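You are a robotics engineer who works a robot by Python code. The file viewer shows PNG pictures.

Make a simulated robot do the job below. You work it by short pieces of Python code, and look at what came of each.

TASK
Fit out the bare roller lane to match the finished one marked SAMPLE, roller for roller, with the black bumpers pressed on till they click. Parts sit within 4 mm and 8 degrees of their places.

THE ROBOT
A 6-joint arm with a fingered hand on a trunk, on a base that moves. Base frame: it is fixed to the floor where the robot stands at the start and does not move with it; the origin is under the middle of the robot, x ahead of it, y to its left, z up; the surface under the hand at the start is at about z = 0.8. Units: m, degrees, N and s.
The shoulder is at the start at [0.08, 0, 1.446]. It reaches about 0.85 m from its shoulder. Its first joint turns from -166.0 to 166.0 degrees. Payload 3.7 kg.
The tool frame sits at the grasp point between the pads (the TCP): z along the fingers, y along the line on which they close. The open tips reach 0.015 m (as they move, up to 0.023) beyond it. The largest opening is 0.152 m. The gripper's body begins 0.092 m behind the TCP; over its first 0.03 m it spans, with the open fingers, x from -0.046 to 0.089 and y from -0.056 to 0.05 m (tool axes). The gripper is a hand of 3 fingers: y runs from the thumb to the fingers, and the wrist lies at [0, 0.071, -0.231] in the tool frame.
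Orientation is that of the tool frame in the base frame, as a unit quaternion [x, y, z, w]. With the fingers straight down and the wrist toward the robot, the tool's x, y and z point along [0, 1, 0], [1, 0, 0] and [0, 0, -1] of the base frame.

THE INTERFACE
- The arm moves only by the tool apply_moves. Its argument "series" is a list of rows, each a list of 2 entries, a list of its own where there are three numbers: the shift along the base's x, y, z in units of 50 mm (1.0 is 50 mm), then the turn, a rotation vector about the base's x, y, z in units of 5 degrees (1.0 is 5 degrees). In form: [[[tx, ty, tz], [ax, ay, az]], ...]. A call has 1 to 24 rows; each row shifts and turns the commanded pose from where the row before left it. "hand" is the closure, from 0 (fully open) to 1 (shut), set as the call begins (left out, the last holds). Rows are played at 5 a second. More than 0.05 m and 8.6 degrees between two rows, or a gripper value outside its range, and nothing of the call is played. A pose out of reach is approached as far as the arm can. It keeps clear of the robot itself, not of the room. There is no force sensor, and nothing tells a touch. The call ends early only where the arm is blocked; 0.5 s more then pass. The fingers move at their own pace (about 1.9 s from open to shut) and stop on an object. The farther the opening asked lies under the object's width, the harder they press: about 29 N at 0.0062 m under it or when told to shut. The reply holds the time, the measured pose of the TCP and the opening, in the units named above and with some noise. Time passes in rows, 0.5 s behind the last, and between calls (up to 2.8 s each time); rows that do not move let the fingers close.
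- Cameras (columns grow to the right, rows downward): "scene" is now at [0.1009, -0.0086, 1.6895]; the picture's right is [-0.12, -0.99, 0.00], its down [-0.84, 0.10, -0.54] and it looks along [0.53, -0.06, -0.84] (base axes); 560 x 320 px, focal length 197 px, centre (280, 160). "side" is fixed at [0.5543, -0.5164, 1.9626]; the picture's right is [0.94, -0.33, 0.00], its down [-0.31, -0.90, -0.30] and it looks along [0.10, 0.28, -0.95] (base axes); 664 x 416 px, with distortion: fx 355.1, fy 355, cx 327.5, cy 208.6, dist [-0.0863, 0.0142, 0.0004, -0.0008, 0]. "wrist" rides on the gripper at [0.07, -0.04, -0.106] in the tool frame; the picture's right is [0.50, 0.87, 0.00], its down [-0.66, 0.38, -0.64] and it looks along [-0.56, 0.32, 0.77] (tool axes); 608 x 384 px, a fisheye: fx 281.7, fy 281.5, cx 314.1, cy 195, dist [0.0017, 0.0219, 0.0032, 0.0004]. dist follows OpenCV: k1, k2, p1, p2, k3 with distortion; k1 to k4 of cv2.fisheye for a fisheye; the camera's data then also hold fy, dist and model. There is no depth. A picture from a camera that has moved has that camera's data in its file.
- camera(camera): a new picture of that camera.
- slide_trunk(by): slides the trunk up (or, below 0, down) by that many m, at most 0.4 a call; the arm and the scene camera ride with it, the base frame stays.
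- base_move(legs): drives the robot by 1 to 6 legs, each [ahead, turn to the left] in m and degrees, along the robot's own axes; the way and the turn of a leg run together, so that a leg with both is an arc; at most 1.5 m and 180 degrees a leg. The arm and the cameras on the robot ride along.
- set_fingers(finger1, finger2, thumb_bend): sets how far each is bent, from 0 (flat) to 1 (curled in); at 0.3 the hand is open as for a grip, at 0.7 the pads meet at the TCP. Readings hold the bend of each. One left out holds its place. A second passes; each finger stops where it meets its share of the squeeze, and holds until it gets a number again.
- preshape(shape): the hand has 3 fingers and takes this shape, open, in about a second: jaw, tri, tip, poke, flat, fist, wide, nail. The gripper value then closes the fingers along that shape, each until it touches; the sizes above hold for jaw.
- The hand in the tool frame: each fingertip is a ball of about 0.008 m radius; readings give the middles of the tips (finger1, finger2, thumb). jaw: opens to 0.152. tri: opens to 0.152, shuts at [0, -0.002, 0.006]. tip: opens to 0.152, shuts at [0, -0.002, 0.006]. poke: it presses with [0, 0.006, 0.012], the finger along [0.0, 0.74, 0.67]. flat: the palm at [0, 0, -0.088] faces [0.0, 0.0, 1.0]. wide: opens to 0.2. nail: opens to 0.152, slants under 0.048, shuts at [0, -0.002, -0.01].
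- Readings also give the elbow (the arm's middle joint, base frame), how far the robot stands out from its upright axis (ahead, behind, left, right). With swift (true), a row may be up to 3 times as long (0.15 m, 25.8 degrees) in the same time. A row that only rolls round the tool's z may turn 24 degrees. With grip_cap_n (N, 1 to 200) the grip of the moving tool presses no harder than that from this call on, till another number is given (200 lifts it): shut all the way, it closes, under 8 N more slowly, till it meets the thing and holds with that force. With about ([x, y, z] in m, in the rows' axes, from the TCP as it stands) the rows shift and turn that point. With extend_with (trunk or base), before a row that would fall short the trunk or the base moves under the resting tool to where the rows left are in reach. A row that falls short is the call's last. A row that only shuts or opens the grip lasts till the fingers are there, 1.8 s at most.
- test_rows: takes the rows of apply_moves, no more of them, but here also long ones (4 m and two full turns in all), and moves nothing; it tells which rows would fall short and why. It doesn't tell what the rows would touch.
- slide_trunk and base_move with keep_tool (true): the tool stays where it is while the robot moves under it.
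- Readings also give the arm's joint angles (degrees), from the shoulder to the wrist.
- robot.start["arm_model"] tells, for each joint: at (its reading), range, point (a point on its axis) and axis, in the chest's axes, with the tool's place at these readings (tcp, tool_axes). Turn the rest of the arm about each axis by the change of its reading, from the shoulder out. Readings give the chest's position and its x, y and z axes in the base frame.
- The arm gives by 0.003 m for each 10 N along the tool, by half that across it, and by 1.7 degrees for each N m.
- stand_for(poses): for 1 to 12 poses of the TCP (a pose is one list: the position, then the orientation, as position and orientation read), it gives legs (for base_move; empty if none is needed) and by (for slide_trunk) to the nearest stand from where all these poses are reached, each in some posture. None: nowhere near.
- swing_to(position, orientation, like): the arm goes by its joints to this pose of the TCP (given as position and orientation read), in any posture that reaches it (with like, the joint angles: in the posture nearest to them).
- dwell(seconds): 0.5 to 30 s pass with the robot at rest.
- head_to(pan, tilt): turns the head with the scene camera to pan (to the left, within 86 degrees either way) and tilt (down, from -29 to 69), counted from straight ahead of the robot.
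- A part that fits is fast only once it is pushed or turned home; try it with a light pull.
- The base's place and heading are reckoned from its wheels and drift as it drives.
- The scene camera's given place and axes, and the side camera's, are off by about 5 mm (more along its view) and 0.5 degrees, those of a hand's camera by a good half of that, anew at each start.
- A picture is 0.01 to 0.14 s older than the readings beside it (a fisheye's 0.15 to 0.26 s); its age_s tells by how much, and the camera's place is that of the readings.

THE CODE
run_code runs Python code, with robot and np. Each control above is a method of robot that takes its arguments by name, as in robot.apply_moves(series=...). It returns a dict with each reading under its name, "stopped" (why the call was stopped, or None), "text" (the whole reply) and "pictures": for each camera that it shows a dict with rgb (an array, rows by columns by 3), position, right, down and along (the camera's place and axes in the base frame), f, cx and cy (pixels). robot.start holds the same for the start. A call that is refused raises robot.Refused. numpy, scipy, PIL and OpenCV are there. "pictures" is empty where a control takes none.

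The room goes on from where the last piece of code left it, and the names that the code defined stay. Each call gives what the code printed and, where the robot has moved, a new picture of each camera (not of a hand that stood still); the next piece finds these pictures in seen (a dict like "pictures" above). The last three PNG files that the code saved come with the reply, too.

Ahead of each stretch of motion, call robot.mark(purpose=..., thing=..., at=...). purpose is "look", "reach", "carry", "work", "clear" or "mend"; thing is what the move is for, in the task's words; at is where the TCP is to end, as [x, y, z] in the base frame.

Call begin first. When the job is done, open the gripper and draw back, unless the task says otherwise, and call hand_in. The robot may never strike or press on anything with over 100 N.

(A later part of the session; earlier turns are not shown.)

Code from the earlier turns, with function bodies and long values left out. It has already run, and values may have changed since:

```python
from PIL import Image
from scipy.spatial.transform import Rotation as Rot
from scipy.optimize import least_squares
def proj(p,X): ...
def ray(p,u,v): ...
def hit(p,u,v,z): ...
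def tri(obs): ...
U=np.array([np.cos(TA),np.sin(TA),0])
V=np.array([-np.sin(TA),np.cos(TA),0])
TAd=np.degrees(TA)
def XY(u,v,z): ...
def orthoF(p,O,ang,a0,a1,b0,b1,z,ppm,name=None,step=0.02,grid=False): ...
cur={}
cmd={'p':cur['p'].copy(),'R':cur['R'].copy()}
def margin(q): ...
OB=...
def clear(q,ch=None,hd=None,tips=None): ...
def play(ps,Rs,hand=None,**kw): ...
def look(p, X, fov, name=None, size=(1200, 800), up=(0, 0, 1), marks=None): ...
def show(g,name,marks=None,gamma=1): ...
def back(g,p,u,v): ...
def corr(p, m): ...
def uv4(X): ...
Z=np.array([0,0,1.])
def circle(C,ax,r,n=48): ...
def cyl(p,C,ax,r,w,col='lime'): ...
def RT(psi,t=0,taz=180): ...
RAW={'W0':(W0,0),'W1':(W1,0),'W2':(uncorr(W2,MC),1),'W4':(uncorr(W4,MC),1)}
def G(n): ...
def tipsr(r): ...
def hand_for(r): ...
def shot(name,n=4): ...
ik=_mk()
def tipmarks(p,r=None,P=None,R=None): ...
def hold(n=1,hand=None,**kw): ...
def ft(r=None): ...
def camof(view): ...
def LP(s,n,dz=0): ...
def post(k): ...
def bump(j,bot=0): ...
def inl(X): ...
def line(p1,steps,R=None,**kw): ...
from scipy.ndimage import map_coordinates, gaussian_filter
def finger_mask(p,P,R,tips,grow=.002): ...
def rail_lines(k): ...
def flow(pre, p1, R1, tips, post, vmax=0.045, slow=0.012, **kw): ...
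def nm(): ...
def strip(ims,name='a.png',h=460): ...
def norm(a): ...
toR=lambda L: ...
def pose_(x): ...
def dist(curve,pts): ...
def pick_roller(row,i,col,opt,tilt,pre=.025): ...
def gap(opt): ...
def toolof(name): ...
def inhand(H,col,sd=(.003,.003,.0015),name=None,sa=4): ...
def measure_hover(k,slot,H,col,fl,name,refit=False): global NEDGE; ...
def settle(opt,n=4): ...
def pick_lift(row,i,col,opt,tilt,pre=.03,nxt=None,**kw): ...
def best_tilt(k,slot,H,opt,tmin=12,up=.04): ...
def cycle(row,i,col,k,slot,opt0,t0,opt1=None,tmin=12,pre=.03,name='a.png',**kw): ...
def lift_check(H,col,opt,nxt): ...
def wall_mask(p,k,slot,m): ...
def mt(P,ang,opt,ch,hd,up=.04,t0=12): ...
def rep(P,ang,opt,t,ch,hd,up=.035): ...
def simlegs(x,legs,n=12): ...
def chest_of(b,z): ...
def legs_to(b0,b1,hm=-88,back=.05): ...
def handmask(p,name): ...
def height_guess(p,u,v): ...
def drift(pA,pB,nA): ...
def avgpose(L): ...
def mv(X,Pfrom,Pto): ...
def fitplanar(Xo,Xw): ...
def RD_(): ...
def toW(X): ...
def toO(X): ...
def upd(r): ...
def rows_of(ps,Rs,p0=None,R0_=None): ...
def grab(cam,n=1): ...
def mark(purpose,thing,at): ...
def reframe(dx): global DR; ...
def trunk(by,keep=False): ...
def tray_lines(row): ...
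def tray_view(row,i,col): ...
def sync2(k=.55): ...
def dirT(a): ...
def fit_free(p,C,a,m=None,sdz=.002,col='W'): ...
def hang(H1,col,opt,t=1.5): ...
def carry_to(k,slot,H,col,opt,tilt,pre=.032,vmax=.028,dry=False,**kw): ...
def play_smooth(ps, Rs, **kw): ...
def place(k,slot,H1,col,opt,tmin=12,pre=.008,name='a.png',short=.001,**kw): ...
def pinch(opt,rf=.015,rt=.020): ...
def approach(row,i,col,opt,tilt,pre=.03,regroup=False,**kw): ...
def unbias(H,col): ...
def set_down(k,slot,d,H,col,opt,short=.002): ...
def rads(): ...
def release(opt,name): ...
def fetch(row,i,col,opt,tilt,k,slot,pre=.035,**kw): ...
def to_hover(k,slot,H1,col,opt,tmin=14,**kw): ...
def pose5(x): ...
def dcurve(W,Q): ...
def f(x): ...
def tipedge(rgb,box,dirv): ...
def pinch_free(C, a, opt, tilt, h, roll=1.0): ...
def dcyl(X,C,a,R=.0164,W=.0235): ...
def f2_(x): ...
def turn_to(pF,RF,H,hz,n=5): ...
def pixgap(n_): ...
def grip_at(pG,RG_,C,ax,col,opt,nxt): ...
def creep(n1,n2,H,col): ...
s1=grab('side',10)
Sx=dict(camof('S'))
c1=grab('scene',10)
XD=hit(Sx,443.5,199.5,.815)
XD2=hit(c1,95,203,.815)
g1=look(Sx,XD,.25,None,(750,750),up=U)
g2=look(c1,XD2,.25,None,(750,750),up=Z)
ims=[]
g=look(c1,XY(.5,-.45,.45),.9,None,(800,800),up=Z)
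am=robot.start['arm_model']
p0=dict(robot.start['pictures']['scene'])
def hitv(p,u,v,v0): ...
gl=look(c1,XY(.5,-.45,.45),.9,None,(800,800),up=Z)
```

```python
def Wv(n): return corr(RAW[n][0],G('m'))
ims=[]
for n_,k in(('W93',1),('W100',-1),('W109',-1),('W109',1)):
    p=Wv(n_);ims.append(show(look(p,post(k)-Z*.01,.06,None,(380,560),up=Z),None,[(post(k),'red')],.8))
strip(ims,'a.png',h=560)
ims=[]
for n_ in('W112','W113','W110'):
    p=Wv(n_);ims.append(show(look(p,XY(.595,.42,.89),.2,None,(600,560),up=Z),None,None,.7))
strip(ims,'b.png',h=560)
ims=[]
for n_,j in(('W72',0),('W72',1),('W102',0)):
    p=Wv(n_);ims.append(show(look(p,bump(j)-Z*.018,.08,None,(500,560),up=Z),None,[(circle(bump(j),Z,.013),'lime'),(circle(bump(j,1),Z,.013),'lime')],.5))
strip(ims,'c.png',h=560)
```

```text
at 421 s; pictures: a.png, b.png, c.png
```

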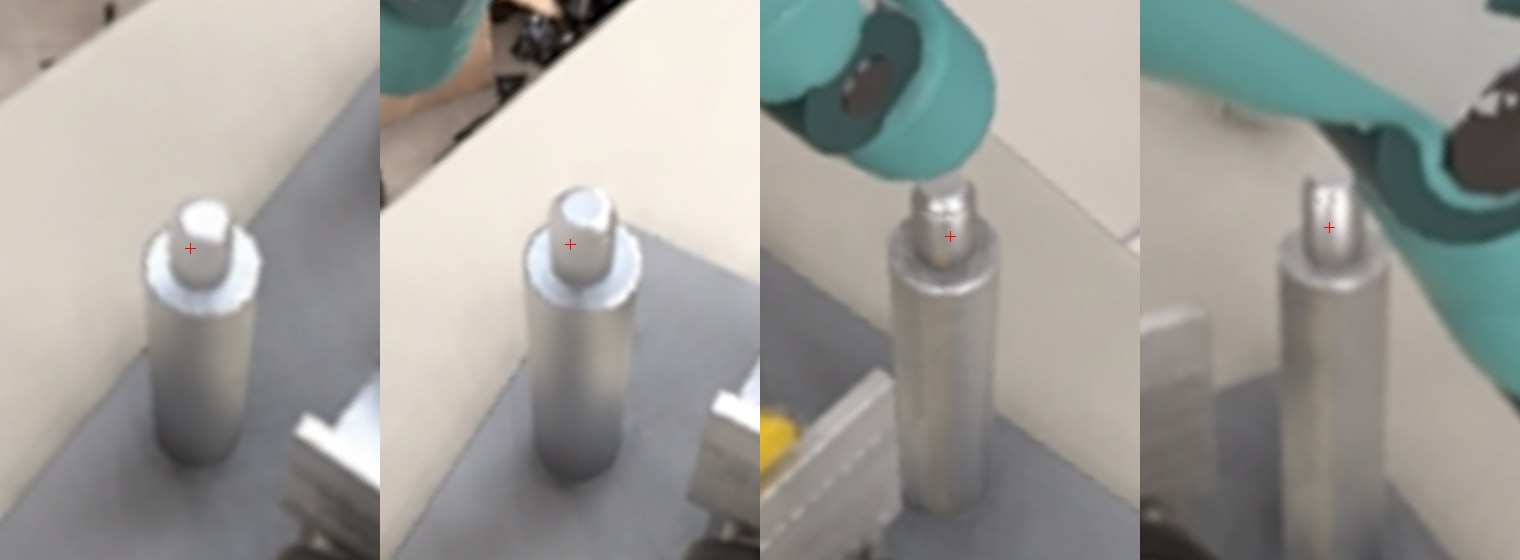

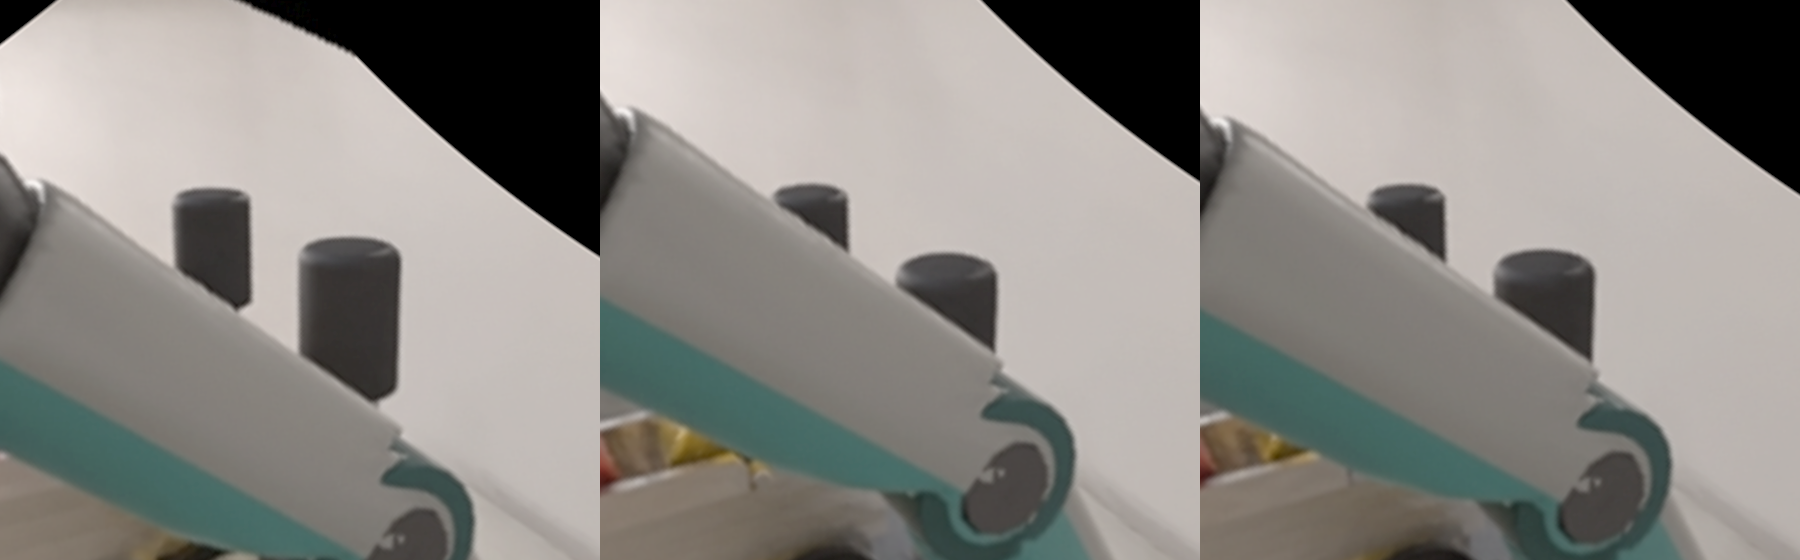

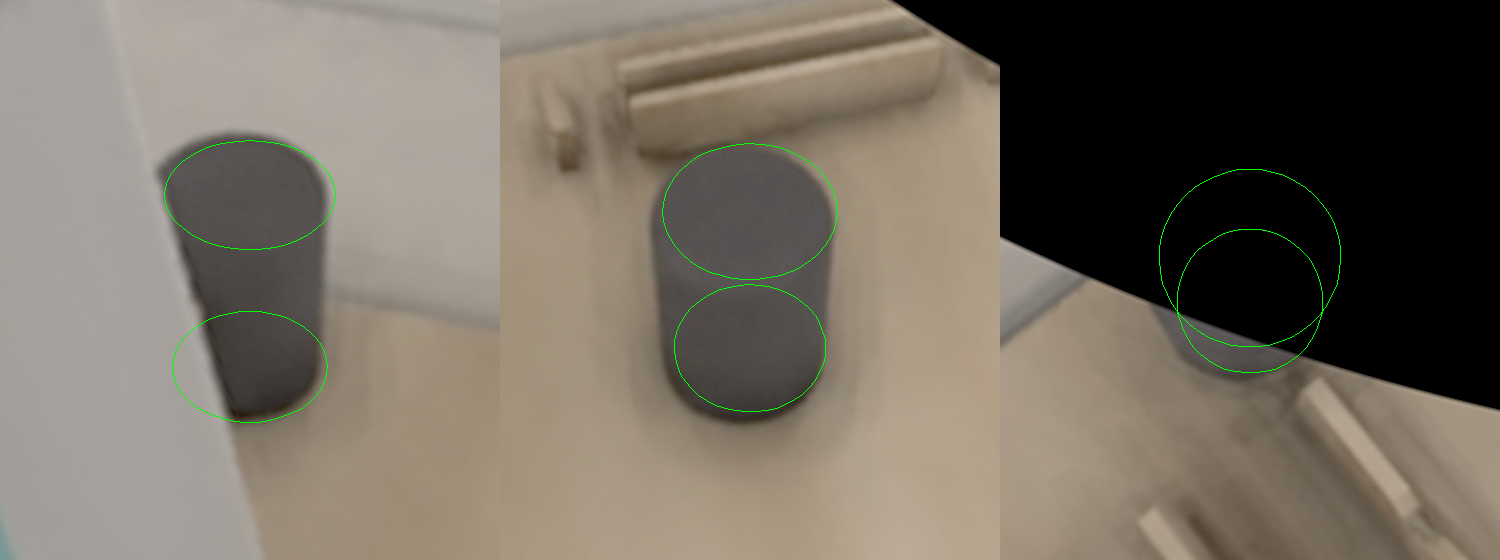

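```python
def gv(n_,X,fov,size): p=Wv(n_);return p,look(p,X,fov,None,size,up=Z)
O={}
for (n_,k),sh,tp in zip((('W93',1),('W100',-1),('W109',-1),('W109',1)),((203,262),(203,257),(183,255),(193,258)),((204,218),(207,208),(183,187),(190,180))):
    p,g=gv(n_,post(k)-Z*.01,.06,(380,560));O.setdefault(k,[]).append(((g,*sh),(g,*tp)))
for k in O:
    for j,nmx in enumerate(('shoulder','top')): X,res=tri([o_[j] for o_ in O[k]]);print(k,nmx,inl(X),res)
# height of the pin from single views, with the post's axis known
for k in O:
    for sh,tp in O[k]:
        S_=hit(*sh,.875);d_=ray(*tp);c_=sh[0]['position'];t_=np.linalg.norm((S_-c_)[:2])/np.linalg.norm(d_[:2]);print(k,inl(S_),'pin %.1f'%((c_[2]+t_*d_[2]-.875)*1e3))
print([(n_,uv4(toolof(n_)[0])) for n_ in list(RAW)[-22:]])
```

```text
1 shoulder [-0.1985  0.0444  0.8747] [array([-2. , -2.6]), array([-2.9,  1.5])]
1 top [-0.1982  0.0447  0.8888] [array([-2.1, -2.8]), array([-3. ,  1.6])]
-1 shoulder [-0.1976 -0.0454  0.8772] [array([-0.2, -0.2]), array([-0.2,  0.2])]
-1 top [-0.1973 -0.0451  0.8912] [array([-2.7, -3.6]), array([-3.3,  2.9])]
1 [-0.1979  0.0447  0.875 ] pin 13.2
1 [-0.1989  0.0441  0.875 ] pin 14.2
-1 [-0.1982 -0.0467  0.875 ] pin 12.8
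-1 [-0.1991 -0.0441  0.875 ] pin 14.7
[('W121', array([ 0.7329, -0.4269,  0.9189])), ('W122', array([ 0.7258, -0.4304,  0.9207])), ('W123', array([ 0.7258, -0.4304,  0.9207])), ('W124', array([ 0.726 , -0.4281,  0.9039])), ('W125', array([ 0.7259, -0.4295,  0.9012])), ('W126', array([ 0.7259, -0.4295,  0.9012])), ('W127', array([0.8513, 0.1548, 0.8806])), ('W128', array([0.8522, 0.1542, 0.8853])), ('W129', array([0.8523, 0.154 , 0.885 ])), ('W130', array([0.8523, 0.154 , 0.8849])), ('W131', array([0.8523, 0.154 , 0.8849])), ('W132', array([0.8523, 0.154 , 0.8849])), ('W133', array([ 0.6831, -0.256 ,  0.9344])), ('W134', array([ 0.6831, -0.256 ,  0.9344])), ('W135', array([ 0.6851, -0.2555,  0.9004])), ('W136', array([ 0.6859, -0.255 ,  0.9004])), ('W137', array([ 0.6859, -0.255 ,  0.9004])), ('W138', array([0.8522, 0.0955, 0.8818])), ('W139', array([0.8515, 0.0955, 0.886 ])), ('W140', array([0.8516, 0.0953, 0.8858])), ('W141', array([ 0.7149, -0.3896,  0.9312])), ('W142', array([ 0.7149, -0.3896,  0.9312]))]
at 421 s; pictures: none, as the robot has not moved
```

```python
def sb_marks(x,j,z0=.876,z1=.916,R=.0135):
    c=XY(x[2*j],x[2*j+1],0);return [(circle(c+Z*z,Z,R),'lime') for z in(z0,z1)]
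SB=[.641,.405,.550,.405]
ims=[];GV={}
for n_ in('W112','W127','W129','W138','W92','W96'):
    p=Wv(n_);g=look(p,XY(.595,.41,.89),.18,None,(540,480),up=Z);GV[n_]=g;ims.append(show(g,None,None,.7))
Image.fromarray(np.vstack([np.hstack([np.array(i) for i in ims[:3]]),np.hstack([np.array(i) for i in ims[3:]])])).save('a.png')
```

```text
at 421 s; pictures: a.png
```

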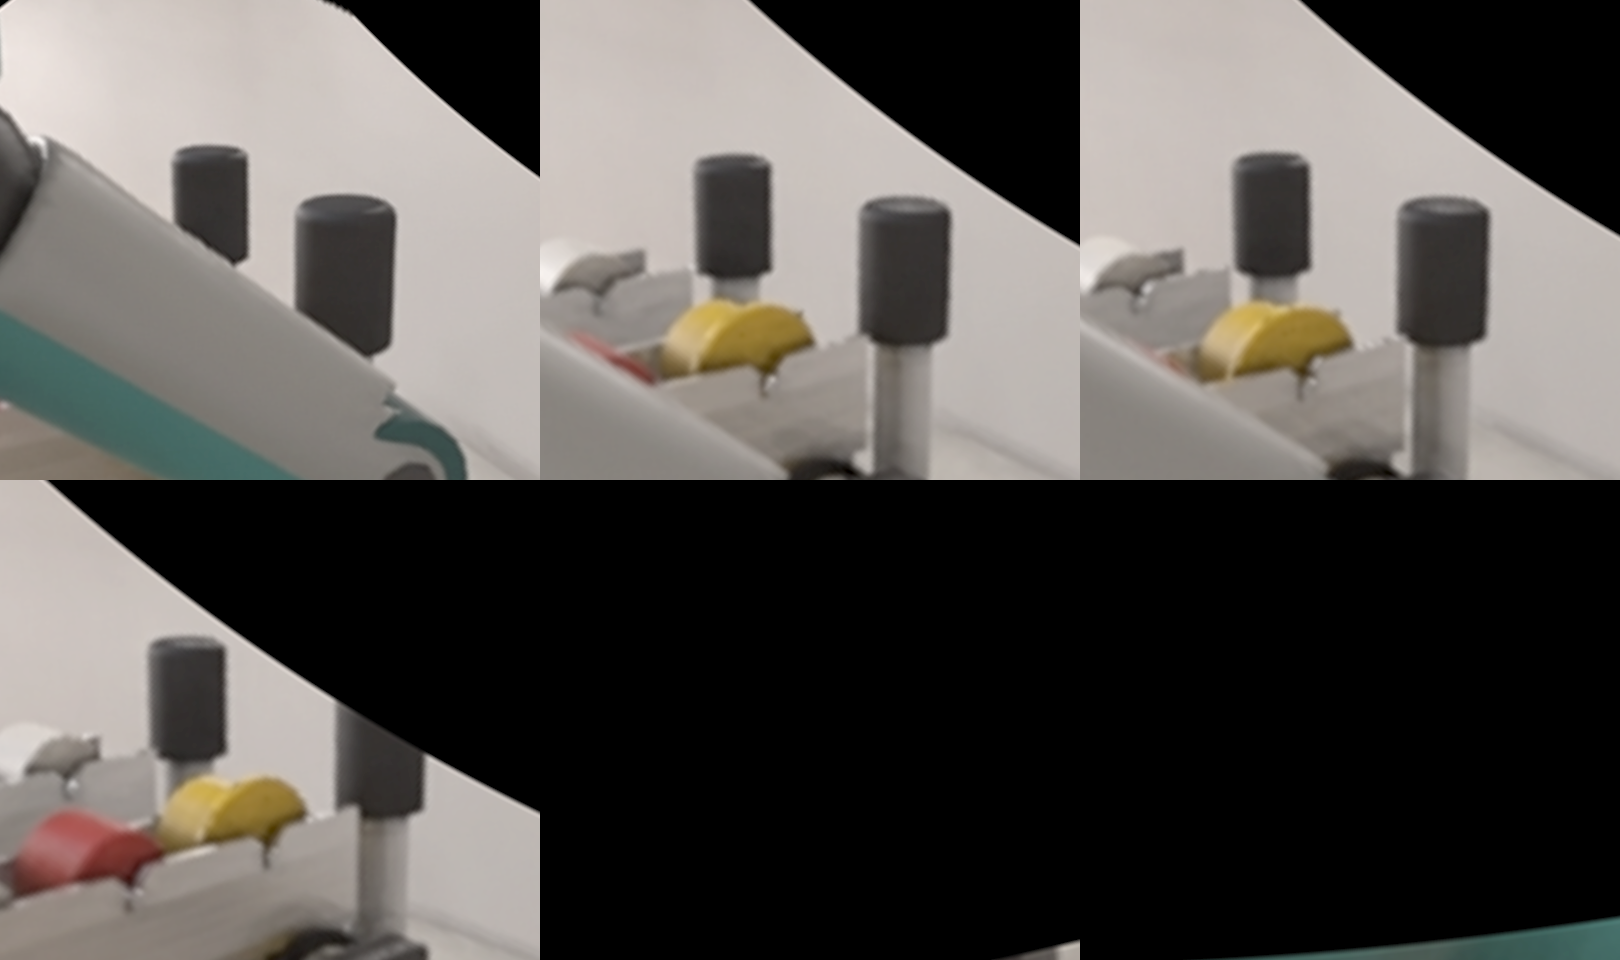

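```python
Xt,res=tri([(GV['W112'],345,206),(GV['W127'],365,207),(GV['W129'],364,208)]);print(uv4(Xt),res)
Xt2,res=tri([(GV['W112'],210,154),(GV['W127'],193,163),(GV['W129'],191,161),(GV['W138'],188,165)]);print(uv4(Xt2),res)
g=GV['W127'];d_=ray(g,363,336);c_=g['position'];t_=np.linalg.norm((Xt-c_)[:2])/np.linalg.norm(d_[:2]);print('bottom',c_[2]+t_*d_[2],'dia',90/g['f']*np.linalg.norm(Xt-c_))
POST={k:LP(-.1985,k*.0452)*[1,1,0]+Z*.876 for k in(1,-1)}
BM=[bump(0)*[1,1,0]+Z*.807,bump(1)*[1,1,0]+Z*.807]
sh=lambda ch,hd:ch+.08*np.array([np.cos(np.radians(hd)),np.sin(np.radians(hd)),0])
def azi(X,ch,hd): d=X-sh(ch,hd);return np.degrees(np.arctan2(d@V,d@U))
def feas(p,R,ch,hd,up=.04,dm=.598,mc=.016):
    for dz in(0,up):
        q,d=ik(p+Z*dz,R,ch,hd)
        if q is None or d>dm or margin(q)<4: return False
        if dz==0:
            c=clear(q,ch,hd)
            if min(c['upper'][0],c['fore'][0])<mc: return False
    return True
for zs in(1.258,1.22,1.19,1.16):
    ch=cur['ch']*[1,1,0]+Z*zs;hd=cur['hd'];print('z',zs)
    for nm_,X in(('b0',BM[0]+Z*.022),('b1',BM[1]+Z*.022),('pN',POST[-1]+Z*.022),('pF',POST[1]+Z*.022)):
        a=azi(X,ch,hd);out=[]
        for rel in(-165,-150,-135,-120,120,135,150,165):
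            t=[t for t in range(0,44,2) if feas(X,RT(a+rel,t,a+180),ch,hd)];out.append('%d:%s'%(rel,'%d-%d'%(t[0],t[-1]) if t else '.'))
        print('  ',nm_,round(a),' '.join(out))
```

```text
[0.6435 0.4088 0.9111] [array([0.3, 5.3]), array([-0.8, -2.7]), array([ 0.2, -2.3])]
[0.5589 0.4038 0.912 ] [array([-1.2,  4.2]), array([ 0.6, -2. ]), array([ 2.6, -0.6]), array([-2.2, -1.7])]
bottom 0.8696620075591867 dia 0.02699511016968453
z 1.258
   b0 33 -165:18-22 -150:22-26 -135:26-30 -120:30-34 120:30-34 135:26-30 150:22-26 165:18-22
   b1 25 -165:. -150:. -135:. -120:. 120:. 135:. 150:. 165:.
   pN -57 -165:0-42 -150:2-42 -135:6-42 -120:10-42 120:10-42 135:6-42 150:2-42 165:0-42
   pF -50 -165:12-42 -150:14-42 -135:18-42 -120:22-42 120:22-42 135:18-42 150:14-42 165:12-42
z 1.22
   b0 33 -165:14-14 -150:16-16 -135:20-20 -120:24-24 120:24-24 135:20-20 150:16-16 165:14-14
   b1 25 -165:. -150:. -135:. -120:. 120:. 135:. 150:. 165:.
   pN -57 -165:0-42 -150:0-42 -135:4-42 -120:8-42 120:8-42 135:4-42 150:0-42 165:0-42
   pF -50 -165:10-42 -150:12-42 -135:14-42 -120:20-42 120:20-42 135:14-42 150:12-42 165:10-42
z 1.19
   b0 33 -165:10-10 -150:. -135:16-16 -120:. 120:. 135:16-16 150:. 165:10-10
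   b1 25 -165:. -150:. -135:. -120:. 120:. 135:. 150:. 165:.
   pN -57 -165:0-42 -150:0-42 -135:2-42 -120:6-42 120:6-42 135:2-42 150:0-42 165:0-42
   pF -50 -165:8-42 -150:10-42 -135:14-42 -120:18-42 120:18-42 135:14-42 150:10-42 165:8-42
z 1.16
   b0 33 -165:. -150:. -135:14-14 -120:18-18 120:. 135:. 150:. 165:.
   b1 25 -165:. -150:. -135:. -120:. 120:. 135:. 150:. 165:.
   pN -57 -165:0-42 -150:0-42 -135:2-42 -120:6-42 120:6-42 135:2-42 150:0-42 165:0-42
   pF -50 -165:8-42 -150:10-42 -135:12-42 -120:16-42 120:16-42 135:12-42 150:10-42 165:8-42
at 421 s; pictures: none, as the robot has not moved
```

```python
b0=np.r_[uv4(cur['ch'])[:2],cur['hd']-TAd];print(b0)
OB['wall']=(1.105,1.3,-2,2,0,3)
for turn in(0,15,30):
  b=simlegs(b0,[[.025,turn]])[-1]
  for zs in(1.258,1.235,1.21):
    ch,hd=chest_of(b,zs);s='turn %d z %.3f'%(turn,zs)
    for nm_,X in(('b0',BM[0]+Z*.025),('b1',BM[1]+Z*.025),('pN',POST[-1]+Z*.025),('pF',POST[1]+Z*.025)):
        a=azi(X,ch,hd);out=[]
        for rel in(-165,-150):
            t=[t for t in range(0,44,1) if feas(X,RT(a+rel,t,a+180),ch,hd,dm=.6,mc=.012)];out.append('%s'%('%d-%d'%(t[0],t[-1]) if t else '.'))
        s+='  %s %s'%(nm_,' '.join(out))
    print(s)
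```

```text
[ 0.2131     -0.0082      0.50081947]
turn 0 z 1.258  b0 10-17 12-20  b1 27-34 30-37  pN 0-43 0-43  pF 6-43 8-43
turn 0 z 1.235  b0 7-13 9-15  b1 22-28 25-30  pN 0-43 0-43  pF 4-43 6-43
turn 0 z 1.210  b0 5-9 7-12  b1 19-23 21-26  pN 0-43 0-43  pF 3-43 5-43
turn 15 z 1.258  b0 6-15 9-17  b1 23-31 26-34  pN 2-43 4-43  pF 12-43 14-43
turn 15 z 1.235  b0 4-10 6-13  b1 19-25 22-28  pN 0-43 2-43  pF 10-43 12-43
turn 15 z 1.210  b0 2-7 4-9  b1 16-21 19-24  pN 0-43 1-43  pF 9-43 11-43
turn 30 z 1.258  b0 5-13 8-16  b1 23-30 26-33  pN 8-43 10-43  pF 20-43 22-43
turn 30 z 1.235  b0 3-9 5-11  b1 19-24 22-27  pN 7-43 9-43  pF 17-43 20-43
turn 30 z 1.210  b0 1-6 3-8  b1 16-20 19-23  pN 6-43 8-43  pF 16-43 18-43
at 421 s; pictures: none, as the robot has not moved
```

```python
def bumper(X,ax=Z,col='lime',R=.0135,Hh=.041): return cyl(pp_,X+ax*Hh/2,ax,R,Hh,col)
def base(legs,keep=False):
    r=upd(robot.base_move(legs=[[float(a),float(b)] for a,b in legs],keep_tool=keep))
    if r['stopped']: print(r['text'])
    cmd['p']=cur['p'].copy();cmd['R']=cur['R'].copy();print('t',r['time'],'base',uv4(toW(r['robot x, y, heading'][:2]+[0])),round(cur['hd']-TAd,2),'tcp',uv4(cur['p']));return r
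GH=.025
mark('reach','black bumper',BM[0]+Z*GH)
base([[.026,0]]);trunk(1.222-cur['ch'][2],keep=True);n_=nm();shot(n_,1);sync2(.5)
ch,hd=cur['ch'],cur['hd'];a=azi(BM[0],ch,hd);print([t for t in range(0,30) if feas(BM[0]+Z*GH,RT(a-150,t,a+180),ch,hd,dm=.6,mc=.012)])
a1=azi(BM[1],ch,hd);print([t for t in range(0,35) if feas(BM[1]+Z*GH,RT(a1-165,t,a1+180),ch,hd,dm=.6,mc=.012)])
```

```text
time: 423.6
position: [0.6477, -0.5067, 0.9304]
orientation: [-0.014, 0.991, -0.129, -0.031]
opening: 0.0856
shape: fingers
bend: [0.65, 0.65, 0.3]
fingertips: [[0.0148, 0.0092, 0.0054], [-0.015, 0.008, 0.0056], [0.0004, -0.0903, 0.0053]]
joint angles: [32.2, 39.6, 0.0, 84.4, -38.7, -83.2, -145.0]
elbow: [0.482, -0.2203, 1.0181]
trunk travel left (down, up): [-0.62, 0.22]
robot x, y, heading: [0.2237, -0.0434, -10.1]
stands out: [0.554, 0.268, 0.304, 0.484]
chest position: [0.2229, -0.0443, 1.2598]
chest axes: [[0.9855, -0.1698, -0.0001], [0.1698, 0.9855, 0.0001], [0.0001, -0.0001, 1.0]]
head pan, tilt: [-65.1, 49.9]
stopped in leg 1: the robot was blocked (the scanner: something stands in the base's way); the commanded pose is now the measured one
t 423.6 base [ 0.2248 -0.0077  0.    ] 0.0 tcp [ 0.7235 -0.3895  0.9304]
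t 424.9 [ 0.7241 -0.3888  0.9318] [ 0.7238 -0.3891  0.9311] [ 0.21896967 -0.04529466  1.2233    ] [  32.2   42.8   86.9  -38.4  -87.7 -148.6]
[12, 13, 14, 15, 16]
[26, 27, 28, 29]
at 425 s; pictures: scene, wrist, side
```

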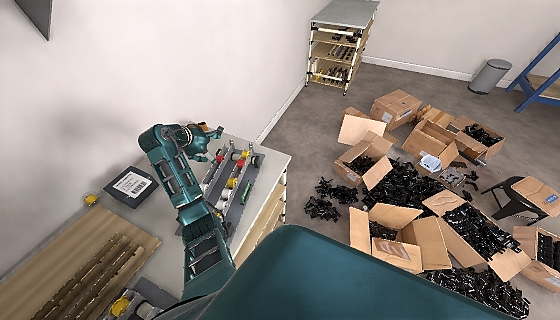

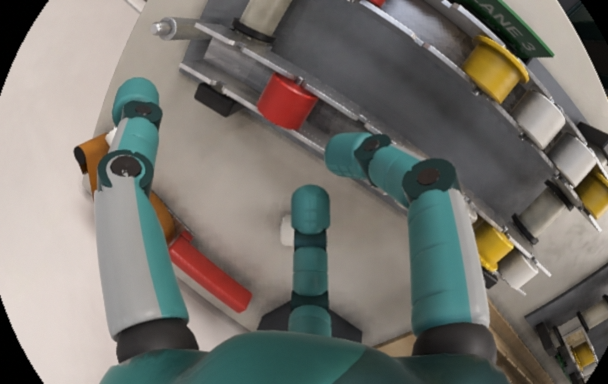

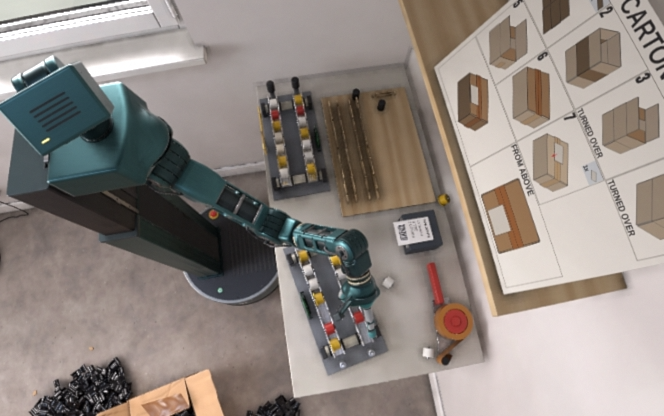

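```python
OB['tray']=(0.755,0.875,-0.06,0.347,0.79,0.842)
def bumper_marks(p,X,ax=Z,col='lime',R=.0135,Hh=.041): return cyl(p,X+ax*Hh/2,ax,R,Hh,col)
RB=RT(a-150,14,a+180);pG=BM[0]+Z*GH-RB@np.array([0,0,.006]);tp=list(tipsr(.033))
ps,Rs=flow(.02,pG+Z*.04,RB,[np.array(t) for t in tp],.01,up0=.03,up1=.03,want=.03)
play_smooth(ps+ps[-1:],Rs+Rs[-1:],hand=float(hand_for(.033)),grip_cap_n=20);ft()
n_=nm();p=shot(n_);P=toolof(n_);print((P[0]-cmd['p'])*1e3)
show(look(p,BM[0]+Z*.025,.12,None,(800,800),up=Z),'a.png',bumper_marks(p,BM[0])+tray_lines(1),.55)
```

```text
{'arm': 0.033, 'tip': 0.03, 'margin': 9.8, 'zmax': 0.988, 'q': [-30.0, 56.0, 50.0, 25.0, -59.0, 140.0]}
t 429.5 err [ 0.3  1.7 -0.6] [-0.22 -0.15 -0.14] q [  -2.8   51.9   69.1   -5.1 -101.     9.6] chest [ 0.21906844 -0.04509405  1.2233    ] bend [0.57, 0.57, 0.57] open 0.0494
t 433.9 err [-0.2  1.4 -1.8] [0.04 0.12 0.21] q [-29.2  55.6  48.1  25.9 -57.6 139.1] chest [ 0.21896784 -0.04499466  1.2233    ] bend [0.57, 0.57, 0.57] open 0.0494
t 433.9 r [33.8 32.7 33.3] z [5.6 6.  5.5] bend [0.57, 0.57, 0.57] stopped None
[1.42067966 1.20799796 0.57582599]
at 434 s; pictures: scene, wrist, side, a.png
```

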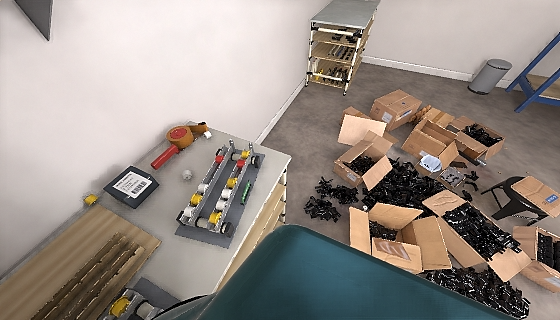

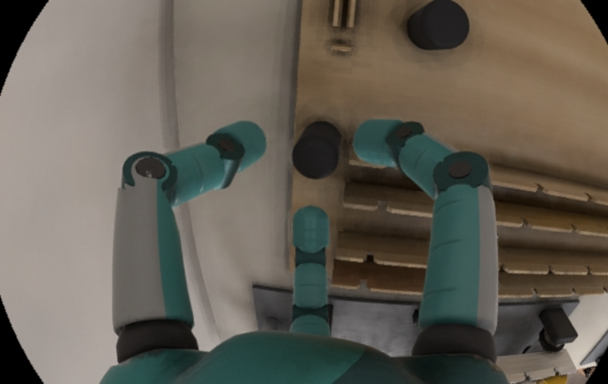

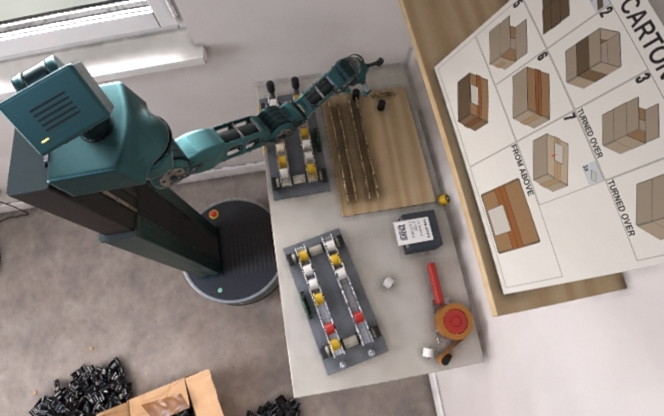

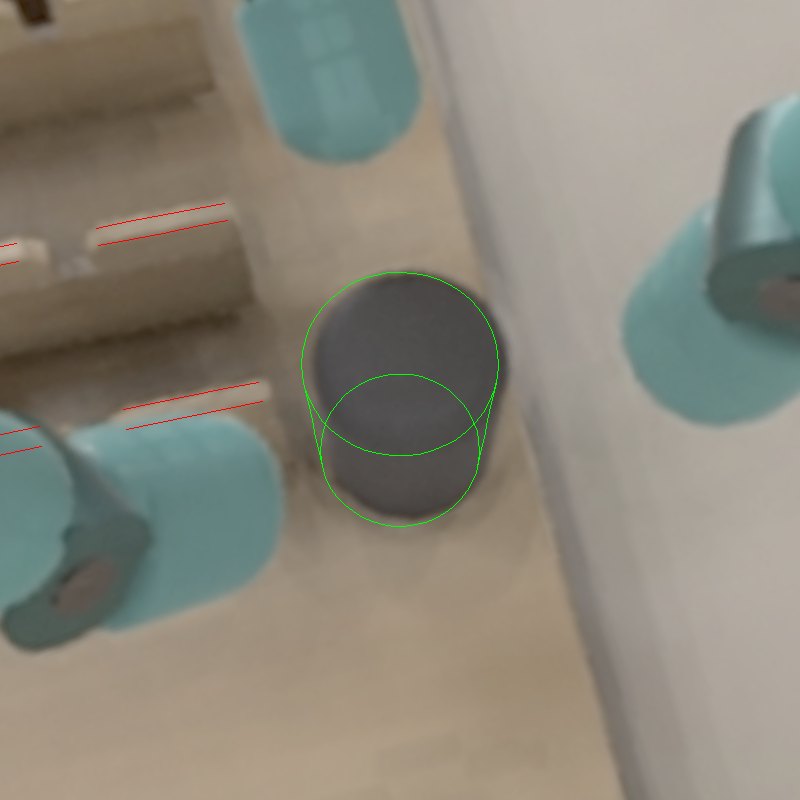

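```python
from scipy.spatial import ConvexHull
BD=dict(R=.0135,H=.0405)
def bprofile(): R,Hh=BD['R'],BD['H'];return [(R-.001,0),(R,.001),(R,Hh-.0028),(R-.0007,Hh-.001),(R-.0025,Hh)]
def bframe(a): e1=np.cross(a,V);e1/=np.linalg.norm(e1);return np.array([e1,np.cross(a,e1),a])
def fit_bumper(p,X0,a0,mask,sd=(.003,.003,.001),sa=.3,thr=6):
    S=-gaussian_filter(p['rgb'].astype(float).mean(2),.6);F0=bframe(a0);x=np.zeros(5);t_=np.linspace(0,2*np.pi,72,endpoint=False)
    LL=np.vstack([np.stack([r*np.cos(t_),r*np.sin(t_),np.full(72,z)],1) for r,z in bprofile()])
    def pose(x): a=a0+F0[0]*x[3]+F0[1]*x[4];a/=np.linalg.norm(a);return X0+x[:3]@F0+(a0-a)*.025,a
    def pts(x,L): X,a=pose(x);return X+L@bframe(a)
    for rng in(6,3.5,2.5):
        w=proj(p,pts(x,LL));h=ConvexHull(w).vertices;L=[];n=[]
        for i,j in zip(h,np.roll(h,-1)):
            ln=np.linalg.norm(w[i]-w[j]);k=max(1,int(ln/2));nn=(w[j]-w[i])[::-1]*[1,-1]/(ln+1e-9)
            for s in(np.arange(k)+.5)/k: L.append(LL[i]*(1-s)+LL[j]*s);n.append(nn)
        L=np.array(L);n=np.array(n);w=proj(p,pts(x,L));t=np.arange(-rng,rng+.01,.25)
        smp=lambda d:map_coordinates(S,[(w[:,None,1]+n[:,None,1]*(t+d)),(w[:,None,0]+n[:,None,0]*(t+d))],order=1,mode='nearest')
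        gr=smp(-.8)-smp(.8);k=gr.argmax(1);okk=(gr.max(1)>thr)&(k>0)&(k<len(t)-1)&(map_coordinates(mask,[w[:,1],w[:,0]],order=0)==0);tg=w+n*t[k][:,None]
        r=least_squares(lambda x:np.r_[((proj(p,pts(x,L[okk]))-tg[okk])*n[okk]).sum(1)/1.2,x[:3]/np.array(sd),x[3:]/np.radians(sa)],x,x_scale=1e-3,loss='soft_l1',f_scale=.7);x=r.x
    X,a=pose(x);print('bumper fit: shift uvz',(np.array([(X-X0)@U,(X-X0)@V,(X-X0)[2]])*1e3).round(1),'lean',np.degrees([a@U,a@V]).round(1),'n',okk.sum(),'rms',(np.sqrt(np.mean(r.fun[:-5]**2))*1.2).round(2))
    return X,a,okk.sum()
m=finger_mask(p,*P,cur['r']['fingertips']);X,a_,n=fit_bumper(p,BM[0],Z,m,sd=(.003,.003,.003));X,a_,n=fit_bumper(p,BM[0],Z,m,sd=(.003,.003,.0005));X1,_,_=fit_bumper(p,BM[1],Z,m,sd=(.003,.003,.0005))
e=sync2(.4);Xc=(X+cmd['p']-P[0])*[1,1,0]+Z*.807;pG=Xc+Z*GH-RB@np.array([0,0,.006]);print([uv4(pG+RB@t) for t in tipsr(.033)])
h=(cmd['p']-pG)*[0,0,1];play([pG+h*s for s in(.92,.68,.4,.16,.03,0)],[RB]*6)
n_=nm();p=shot(n_);P=toolof(n_);Hb=(RB.T@(Xc-pG),RB.T@Z);X,a_,n=fit_bumper(p,P[0]+P[1]@Hb[0],Z,finger_mask(p,*P,cur['r']['fingertips']),sd=(.003,.003,.0005))
show(look(p,X+Z*.025,.1,None,(700,700),up=Z),'a.png',bumper_marks(p,X)+tipmarks(p,P=P[0],R=P[1]),.55)
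```

```text
bumper fit: shift uvz [0.3 1.4 3.5] lean [-0.1  0. ] n 89 rms 0.32
bumper fit: shift uvz [0.  1.5 2.3] lean [-0.3  0. ] n 89 rms 0.35
bumper fit: shift uvz [-0.8  1.   3. ] lean [-0.  -0.3] n 85 rms 0.25
[array([0.8884, 0.3362, 0.832 ]), array([0.8381, 0.3625, 0.8251]), array([0.8845, 0.3928, 0.8389])]
t 435.2 err [-0.8 -1.2  0.6] [0.01 0.01 0.2 ] q [-29.3  54.7  41.5  28.2 -50.9 134.9] chest [ 0.21906783 -0.04499405  1.2233    ] bend [0.57, 0.57, 0.57] open 0.0494
bumper fit: shift uvz [ 0.1  0.9 -0.4] lean [ 0.1 -0.1] n 69 rms 0.27
at 435 s; pictures: scene, wrist, side, a.png
```

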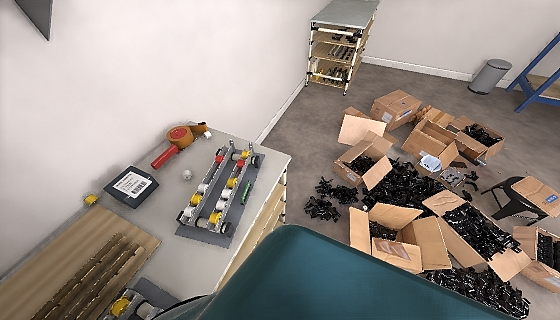

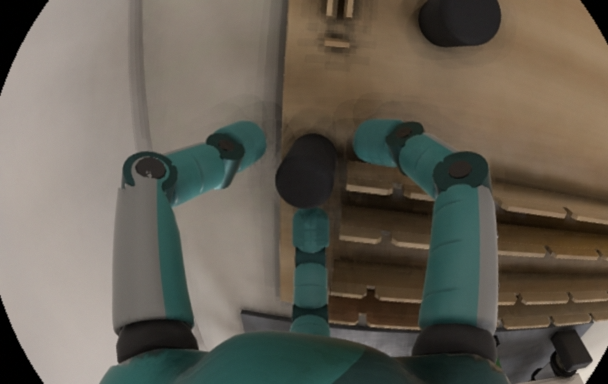

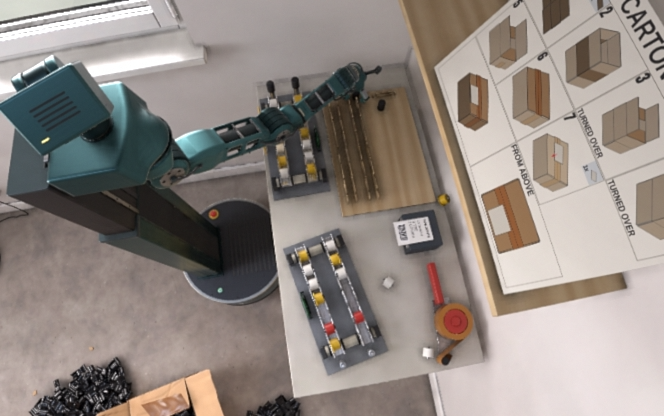

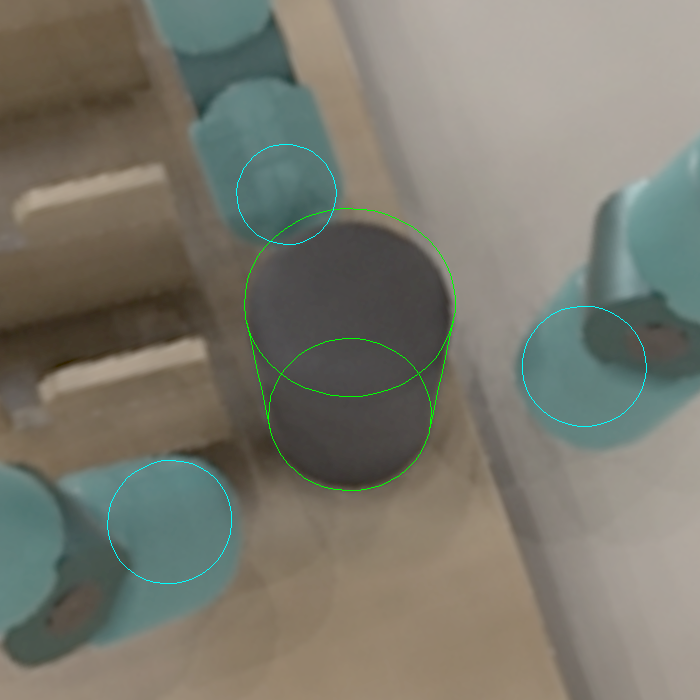

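```python
def inhandB(Hb,sd=(.003,.003,.0015),sa=4,name=None):
    n_=name or nm();p=shot(n_) if name is None else Wv(n_);P=toolof(n_);m=finger_mask(p,*P,cur['r']['fingertips']);X,a=P[0]+P[1]@Hb[0],P[1]@Hb[1]
    for it in range(2): X,a,n=fit_bumper(p,X,a,m,sd=sd,sa=sa)
    return (P[1].T@(X-P[0]),P[1].T@a),n,show(look(p,X+a*.022,.08,None,(600,600),up=Z),None,bumper_marks(p,X,a,Hh=.0395),.55)
hold(3,hand=float(hand_for(.0185)),grip_cap_n=20);ft();upd(robot.dwell(seconds=.5));ft()
Hb1,n,im0=inhandB(Hb)
if rads().max()<.025:
    mark('carry','black bumper',POST[1]+Z*GH);line(cmd['p']+Z*.035,[.05,.2,.5,.8,1,1]);ft();Hb2,n,im=inhandB(Hb1);print(Hb,Hb1,Hb2);strip([im0,im],'a.png',h=600)
else: im0.save('a.png')
```

```text
t 436.6 err [-0.8 -1.   0.4] [0.01 0.01 0.2 ] q [-29.3  54.7  41.4  28.3 -50.8 134.8] chest [ 0.21896784 -0.04499466  1.2233    ] bend [0.65, 0.65, 0.63] open 0.0276
t 436.6 r [18.7 17.9 19.8] z [5.6 4.8 5. ] bend [0.65, 0.65, 0.63] stopped None
t 437.1 r [18.7 17.9 19.8] z [5.6 4.8 5. ] bend [0.65, 0.65, 0.63] stopped None
bumper fit: shift uvz [1.6 1.2 2. ] lean [-3.3 -2. ] n 29 rms 0.42
bumper fit: shift uvz [0.1 0.2 0.2] lean [-3.2 -2.4] n 28 rms 0.41
t 438.6 err [-0.1 -0.1  0.7] [0.01 0.01 0.2 ] q [-29.3  55.1  48.3  25.8 -57.2 139. ] chest [ 0.21896784 -0.04499466  1.2233    ] bend [0.65, 0.65, 0.63] open 0.0274
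t 438.6 r [18.7 17.9 19.8] z [5.6 4.8 5. ] bend [0.65, 0.65, 0.63] stopped None
bumper fit: shift uvz [-0.1 -0.4  0.2] lean [-2.6 -1.9] n 34 rms 0.15
bumper fit: shift uvz [0.  0.  0.2] lean [-2.4 -1.9] n 34 rms 0.14
(array([-0.00302402,  0.00523776,  0.03025739]), array([ 0.12096095, -0.20951051, -0.97029573])) (array([-0.0019814 ,  0.00286697,  0.02868849]), array([ 0.09291335, -0.14840359, -0.98455243])) (array([-0.00184451,  0.00308049,  0.02823588]), array([ 0.10055234, -0.16134844, -0.98176164]))
at 439 s; pictures: scene, wrist, side, a.png
```

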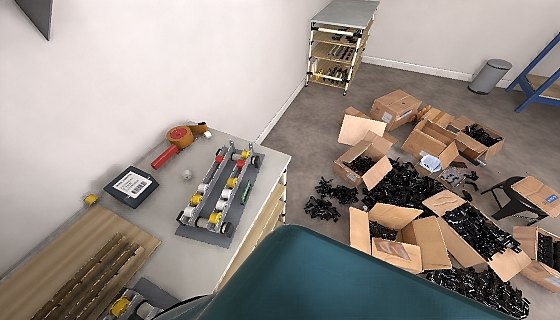

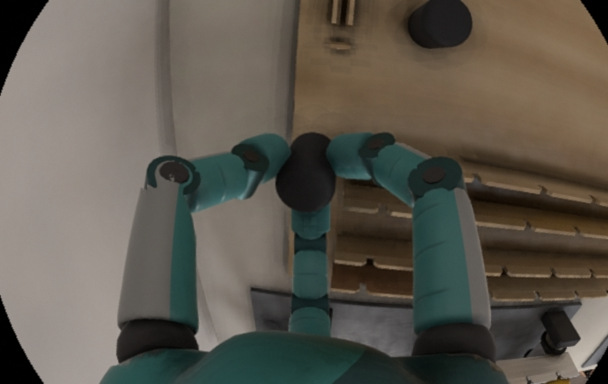

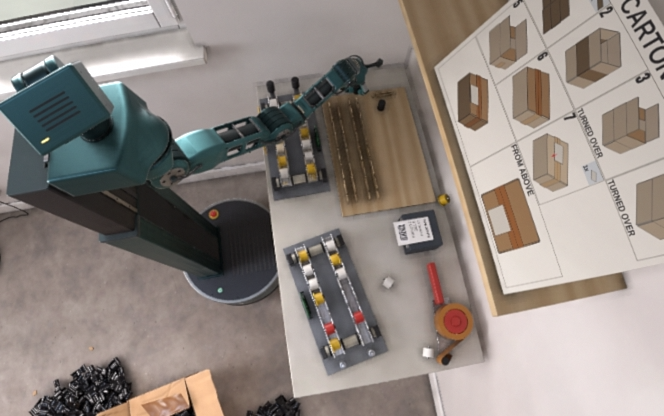

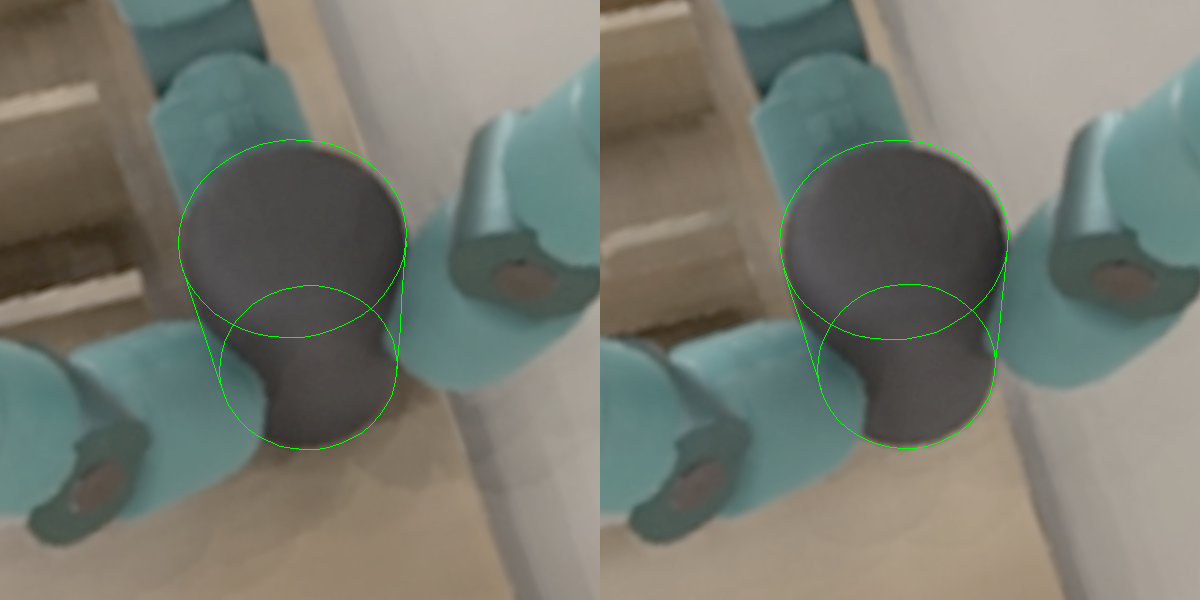

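```python
def bumper_place(k,Hb,rel,tilt):
    a=azi(POST[k],cur['ch'],cur['hd']);R=RT(a+rel,tilt,a+180);c=np.cross(R@Hb[1],Z);R=Rot.from_rotvec(c).as_matrix()@R
    return POST[k]-R@Hb[0],R,dirT(a)
def post_marks(p,X): return cyl(p,X-Z*.038,Z,.0087,.076,'red')+cyl(p,X+Z*.007,Z,.0047,.014,'red')
pF,RF,da=bumper_place(-1,Hb2,-150,14);pH=pF+Z*.045-da*.012
tpB=[np.array(t) for t in cur['r']['fingertips']]+[Hb2[0]+Hb2[1]*.008]
ps,Rs=flow(.02,pH,RF,tpB,.005,up0=.04,up1=.03,vmax=.04,wtip=.04,want=.03)
mark('carry','black bumper',pF);play_smooth(ps+ps[-1:],Rs+Rs[-1:]);ft()
Hb3,n,im=inhandB(Hb2,sd=(.002,.002,.001),sa=2);print(Hb3);n_=list(RAW)[-1];p=Wv(n_);P=toolof(n_)
g=look(p,POST[-1],.07,None,(800,800),up=Z);strip([im,show(g,None,post_marks(p,POST[-1]),.8),show(g,None,None,.8)],'a.png',h=800)
```

```text
{'arm': 0.03, 'tip': 0.04, 'margin': 18.3, 'zmax': 0.995, 'q': [61.0, 53.0, 72.0, 22.0, -80.0, 149.0]}
t 442.5 err [-0.5 -0.9 -0.5] [ 0.01  0.32 -0.  ] q [ 19.1  56.8  74.9  27.1 -93.1 153.6] chest [ 0.21896967 -0.04529466  1.2233    ] bend [0.65, 0.65, 0.63] open 0.0274
t 446.6 err [-2.  -1.4 -1.1] [ 0.23 -0.17  0.28] q [ 61.5  52.7  72.   21.9 -79.6 148.8] chest [ 0.21887028 -0.04539527  1.2233    ] bend [0.65, 0.65, 0.63] open 0.0276
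t 446.6 r [18.7 17.9 19.8] z [5.6 4.8 5. ] bend [0.65, 0.65, 0.63] stopped None
bumper fit: shift uvz [ 0.2 -0.6  0.2] lean [-0.8  0.7] n 32 rms 0.15
bumper fit: shift uvz [ 0.  -0.   0.1] lean [-0.9  0.6] n 32 rms 0.14
(array([-0.00139956,  0.00250762,  0.02807059]), array([ 0.09726247, -0.14498591, -0.98464161]))
at 447 s; pictures: scene, wrist, side
```

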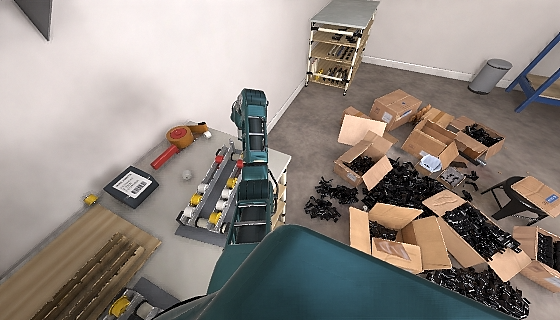

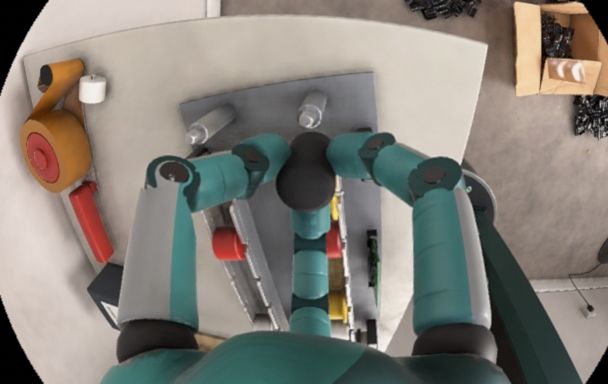

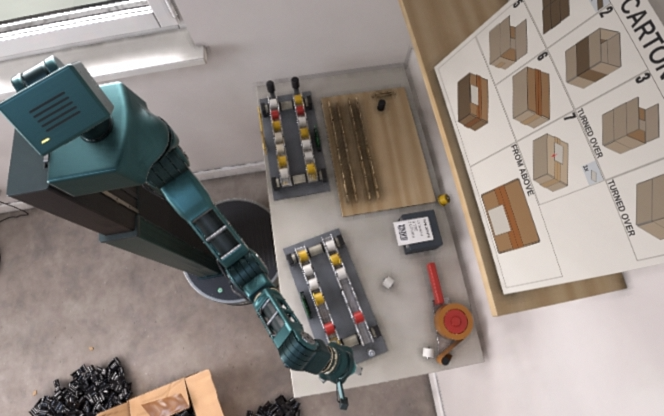

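```python
n_=nm();p=shot(n_,8);P=toolof(n_);g=look(p,POST[-1],.06,None,(750,750),up=Z);strip([show(g,None,post_marks(p,POST[-1]),.9),show(g,None,None,1.3)],'b.png',h=750)
```

```text
at 447 s; pictures: b.png
```

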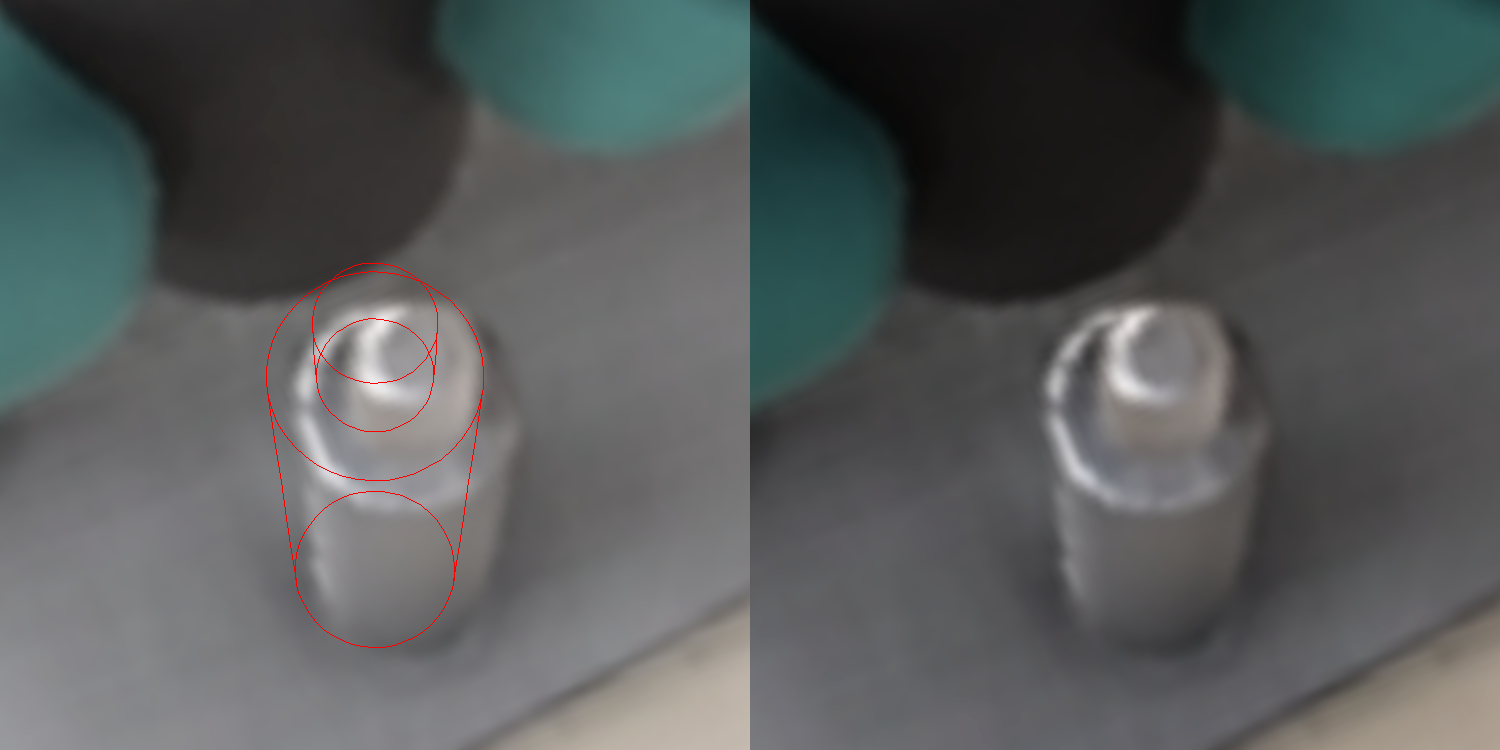

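```python
Xs=hit(g,408,408,.876);Xp=hit(g,414,356,.890);print(inl(Xs),inl(Xp))
Hq=Hb3
for i in range(3): Hq,n,im=inhandB(Hq,sd=(.002,.002,.002),sa=6,name=n_)
print(Hq,Hq[0]+Hq[1]*(.005-Hq[0][2])/Hq[1][2]);im.save('b.png')
print('lean now',np.degrees([(P[1]@Hq[1])@U,(P[1]@Hq[1])@V]).round(1),(P[0]-cmd['p'])*1e3,(cur['p']-cmd['p'])*1e3)
```

```text
[-0.2023 -0.0438  0.876 ] [-0.2023 -0.0435  0.89  ]
bumper fit: shift uvz [ 0.  -0.   0.1] lean [-0.9  0.6] n 32 rms 0.15
bumper fit: shift uvz [ 0.  0. -0.] lean [-1.   0.5] n 31 rms 0.12
bumper fit: shift uvz [-0.  0.  0.] lean [-0.9  0.4] n 31 rms 0.14
bumper fit: shift uvz [-0. -0.  0.] lean [-0.9  0.5] n 32 rms 0.14
bumper fit: shift uvz [ 0.   0.  -0.1] lean [-0.9  0.5] n 31 rms 0.13
bumper fit: shift uvz [ 0.  -0.   0.2] lean [-1.   0.4] n 32 rms 0.15
(array([-0.00129774,  0.00240828,  0.02776183]), array([ 0.10127827, -0.14586098, -0.98410736])) [ 0.00104476 -0.0009654   0.005     ]
lean now [-1.   0.4] [ 0.03636708 -2.65950682 -0.64803782] [-2.03219514 -1.35268522 -1.10335459]
at 447 s; pictures: b.png
```

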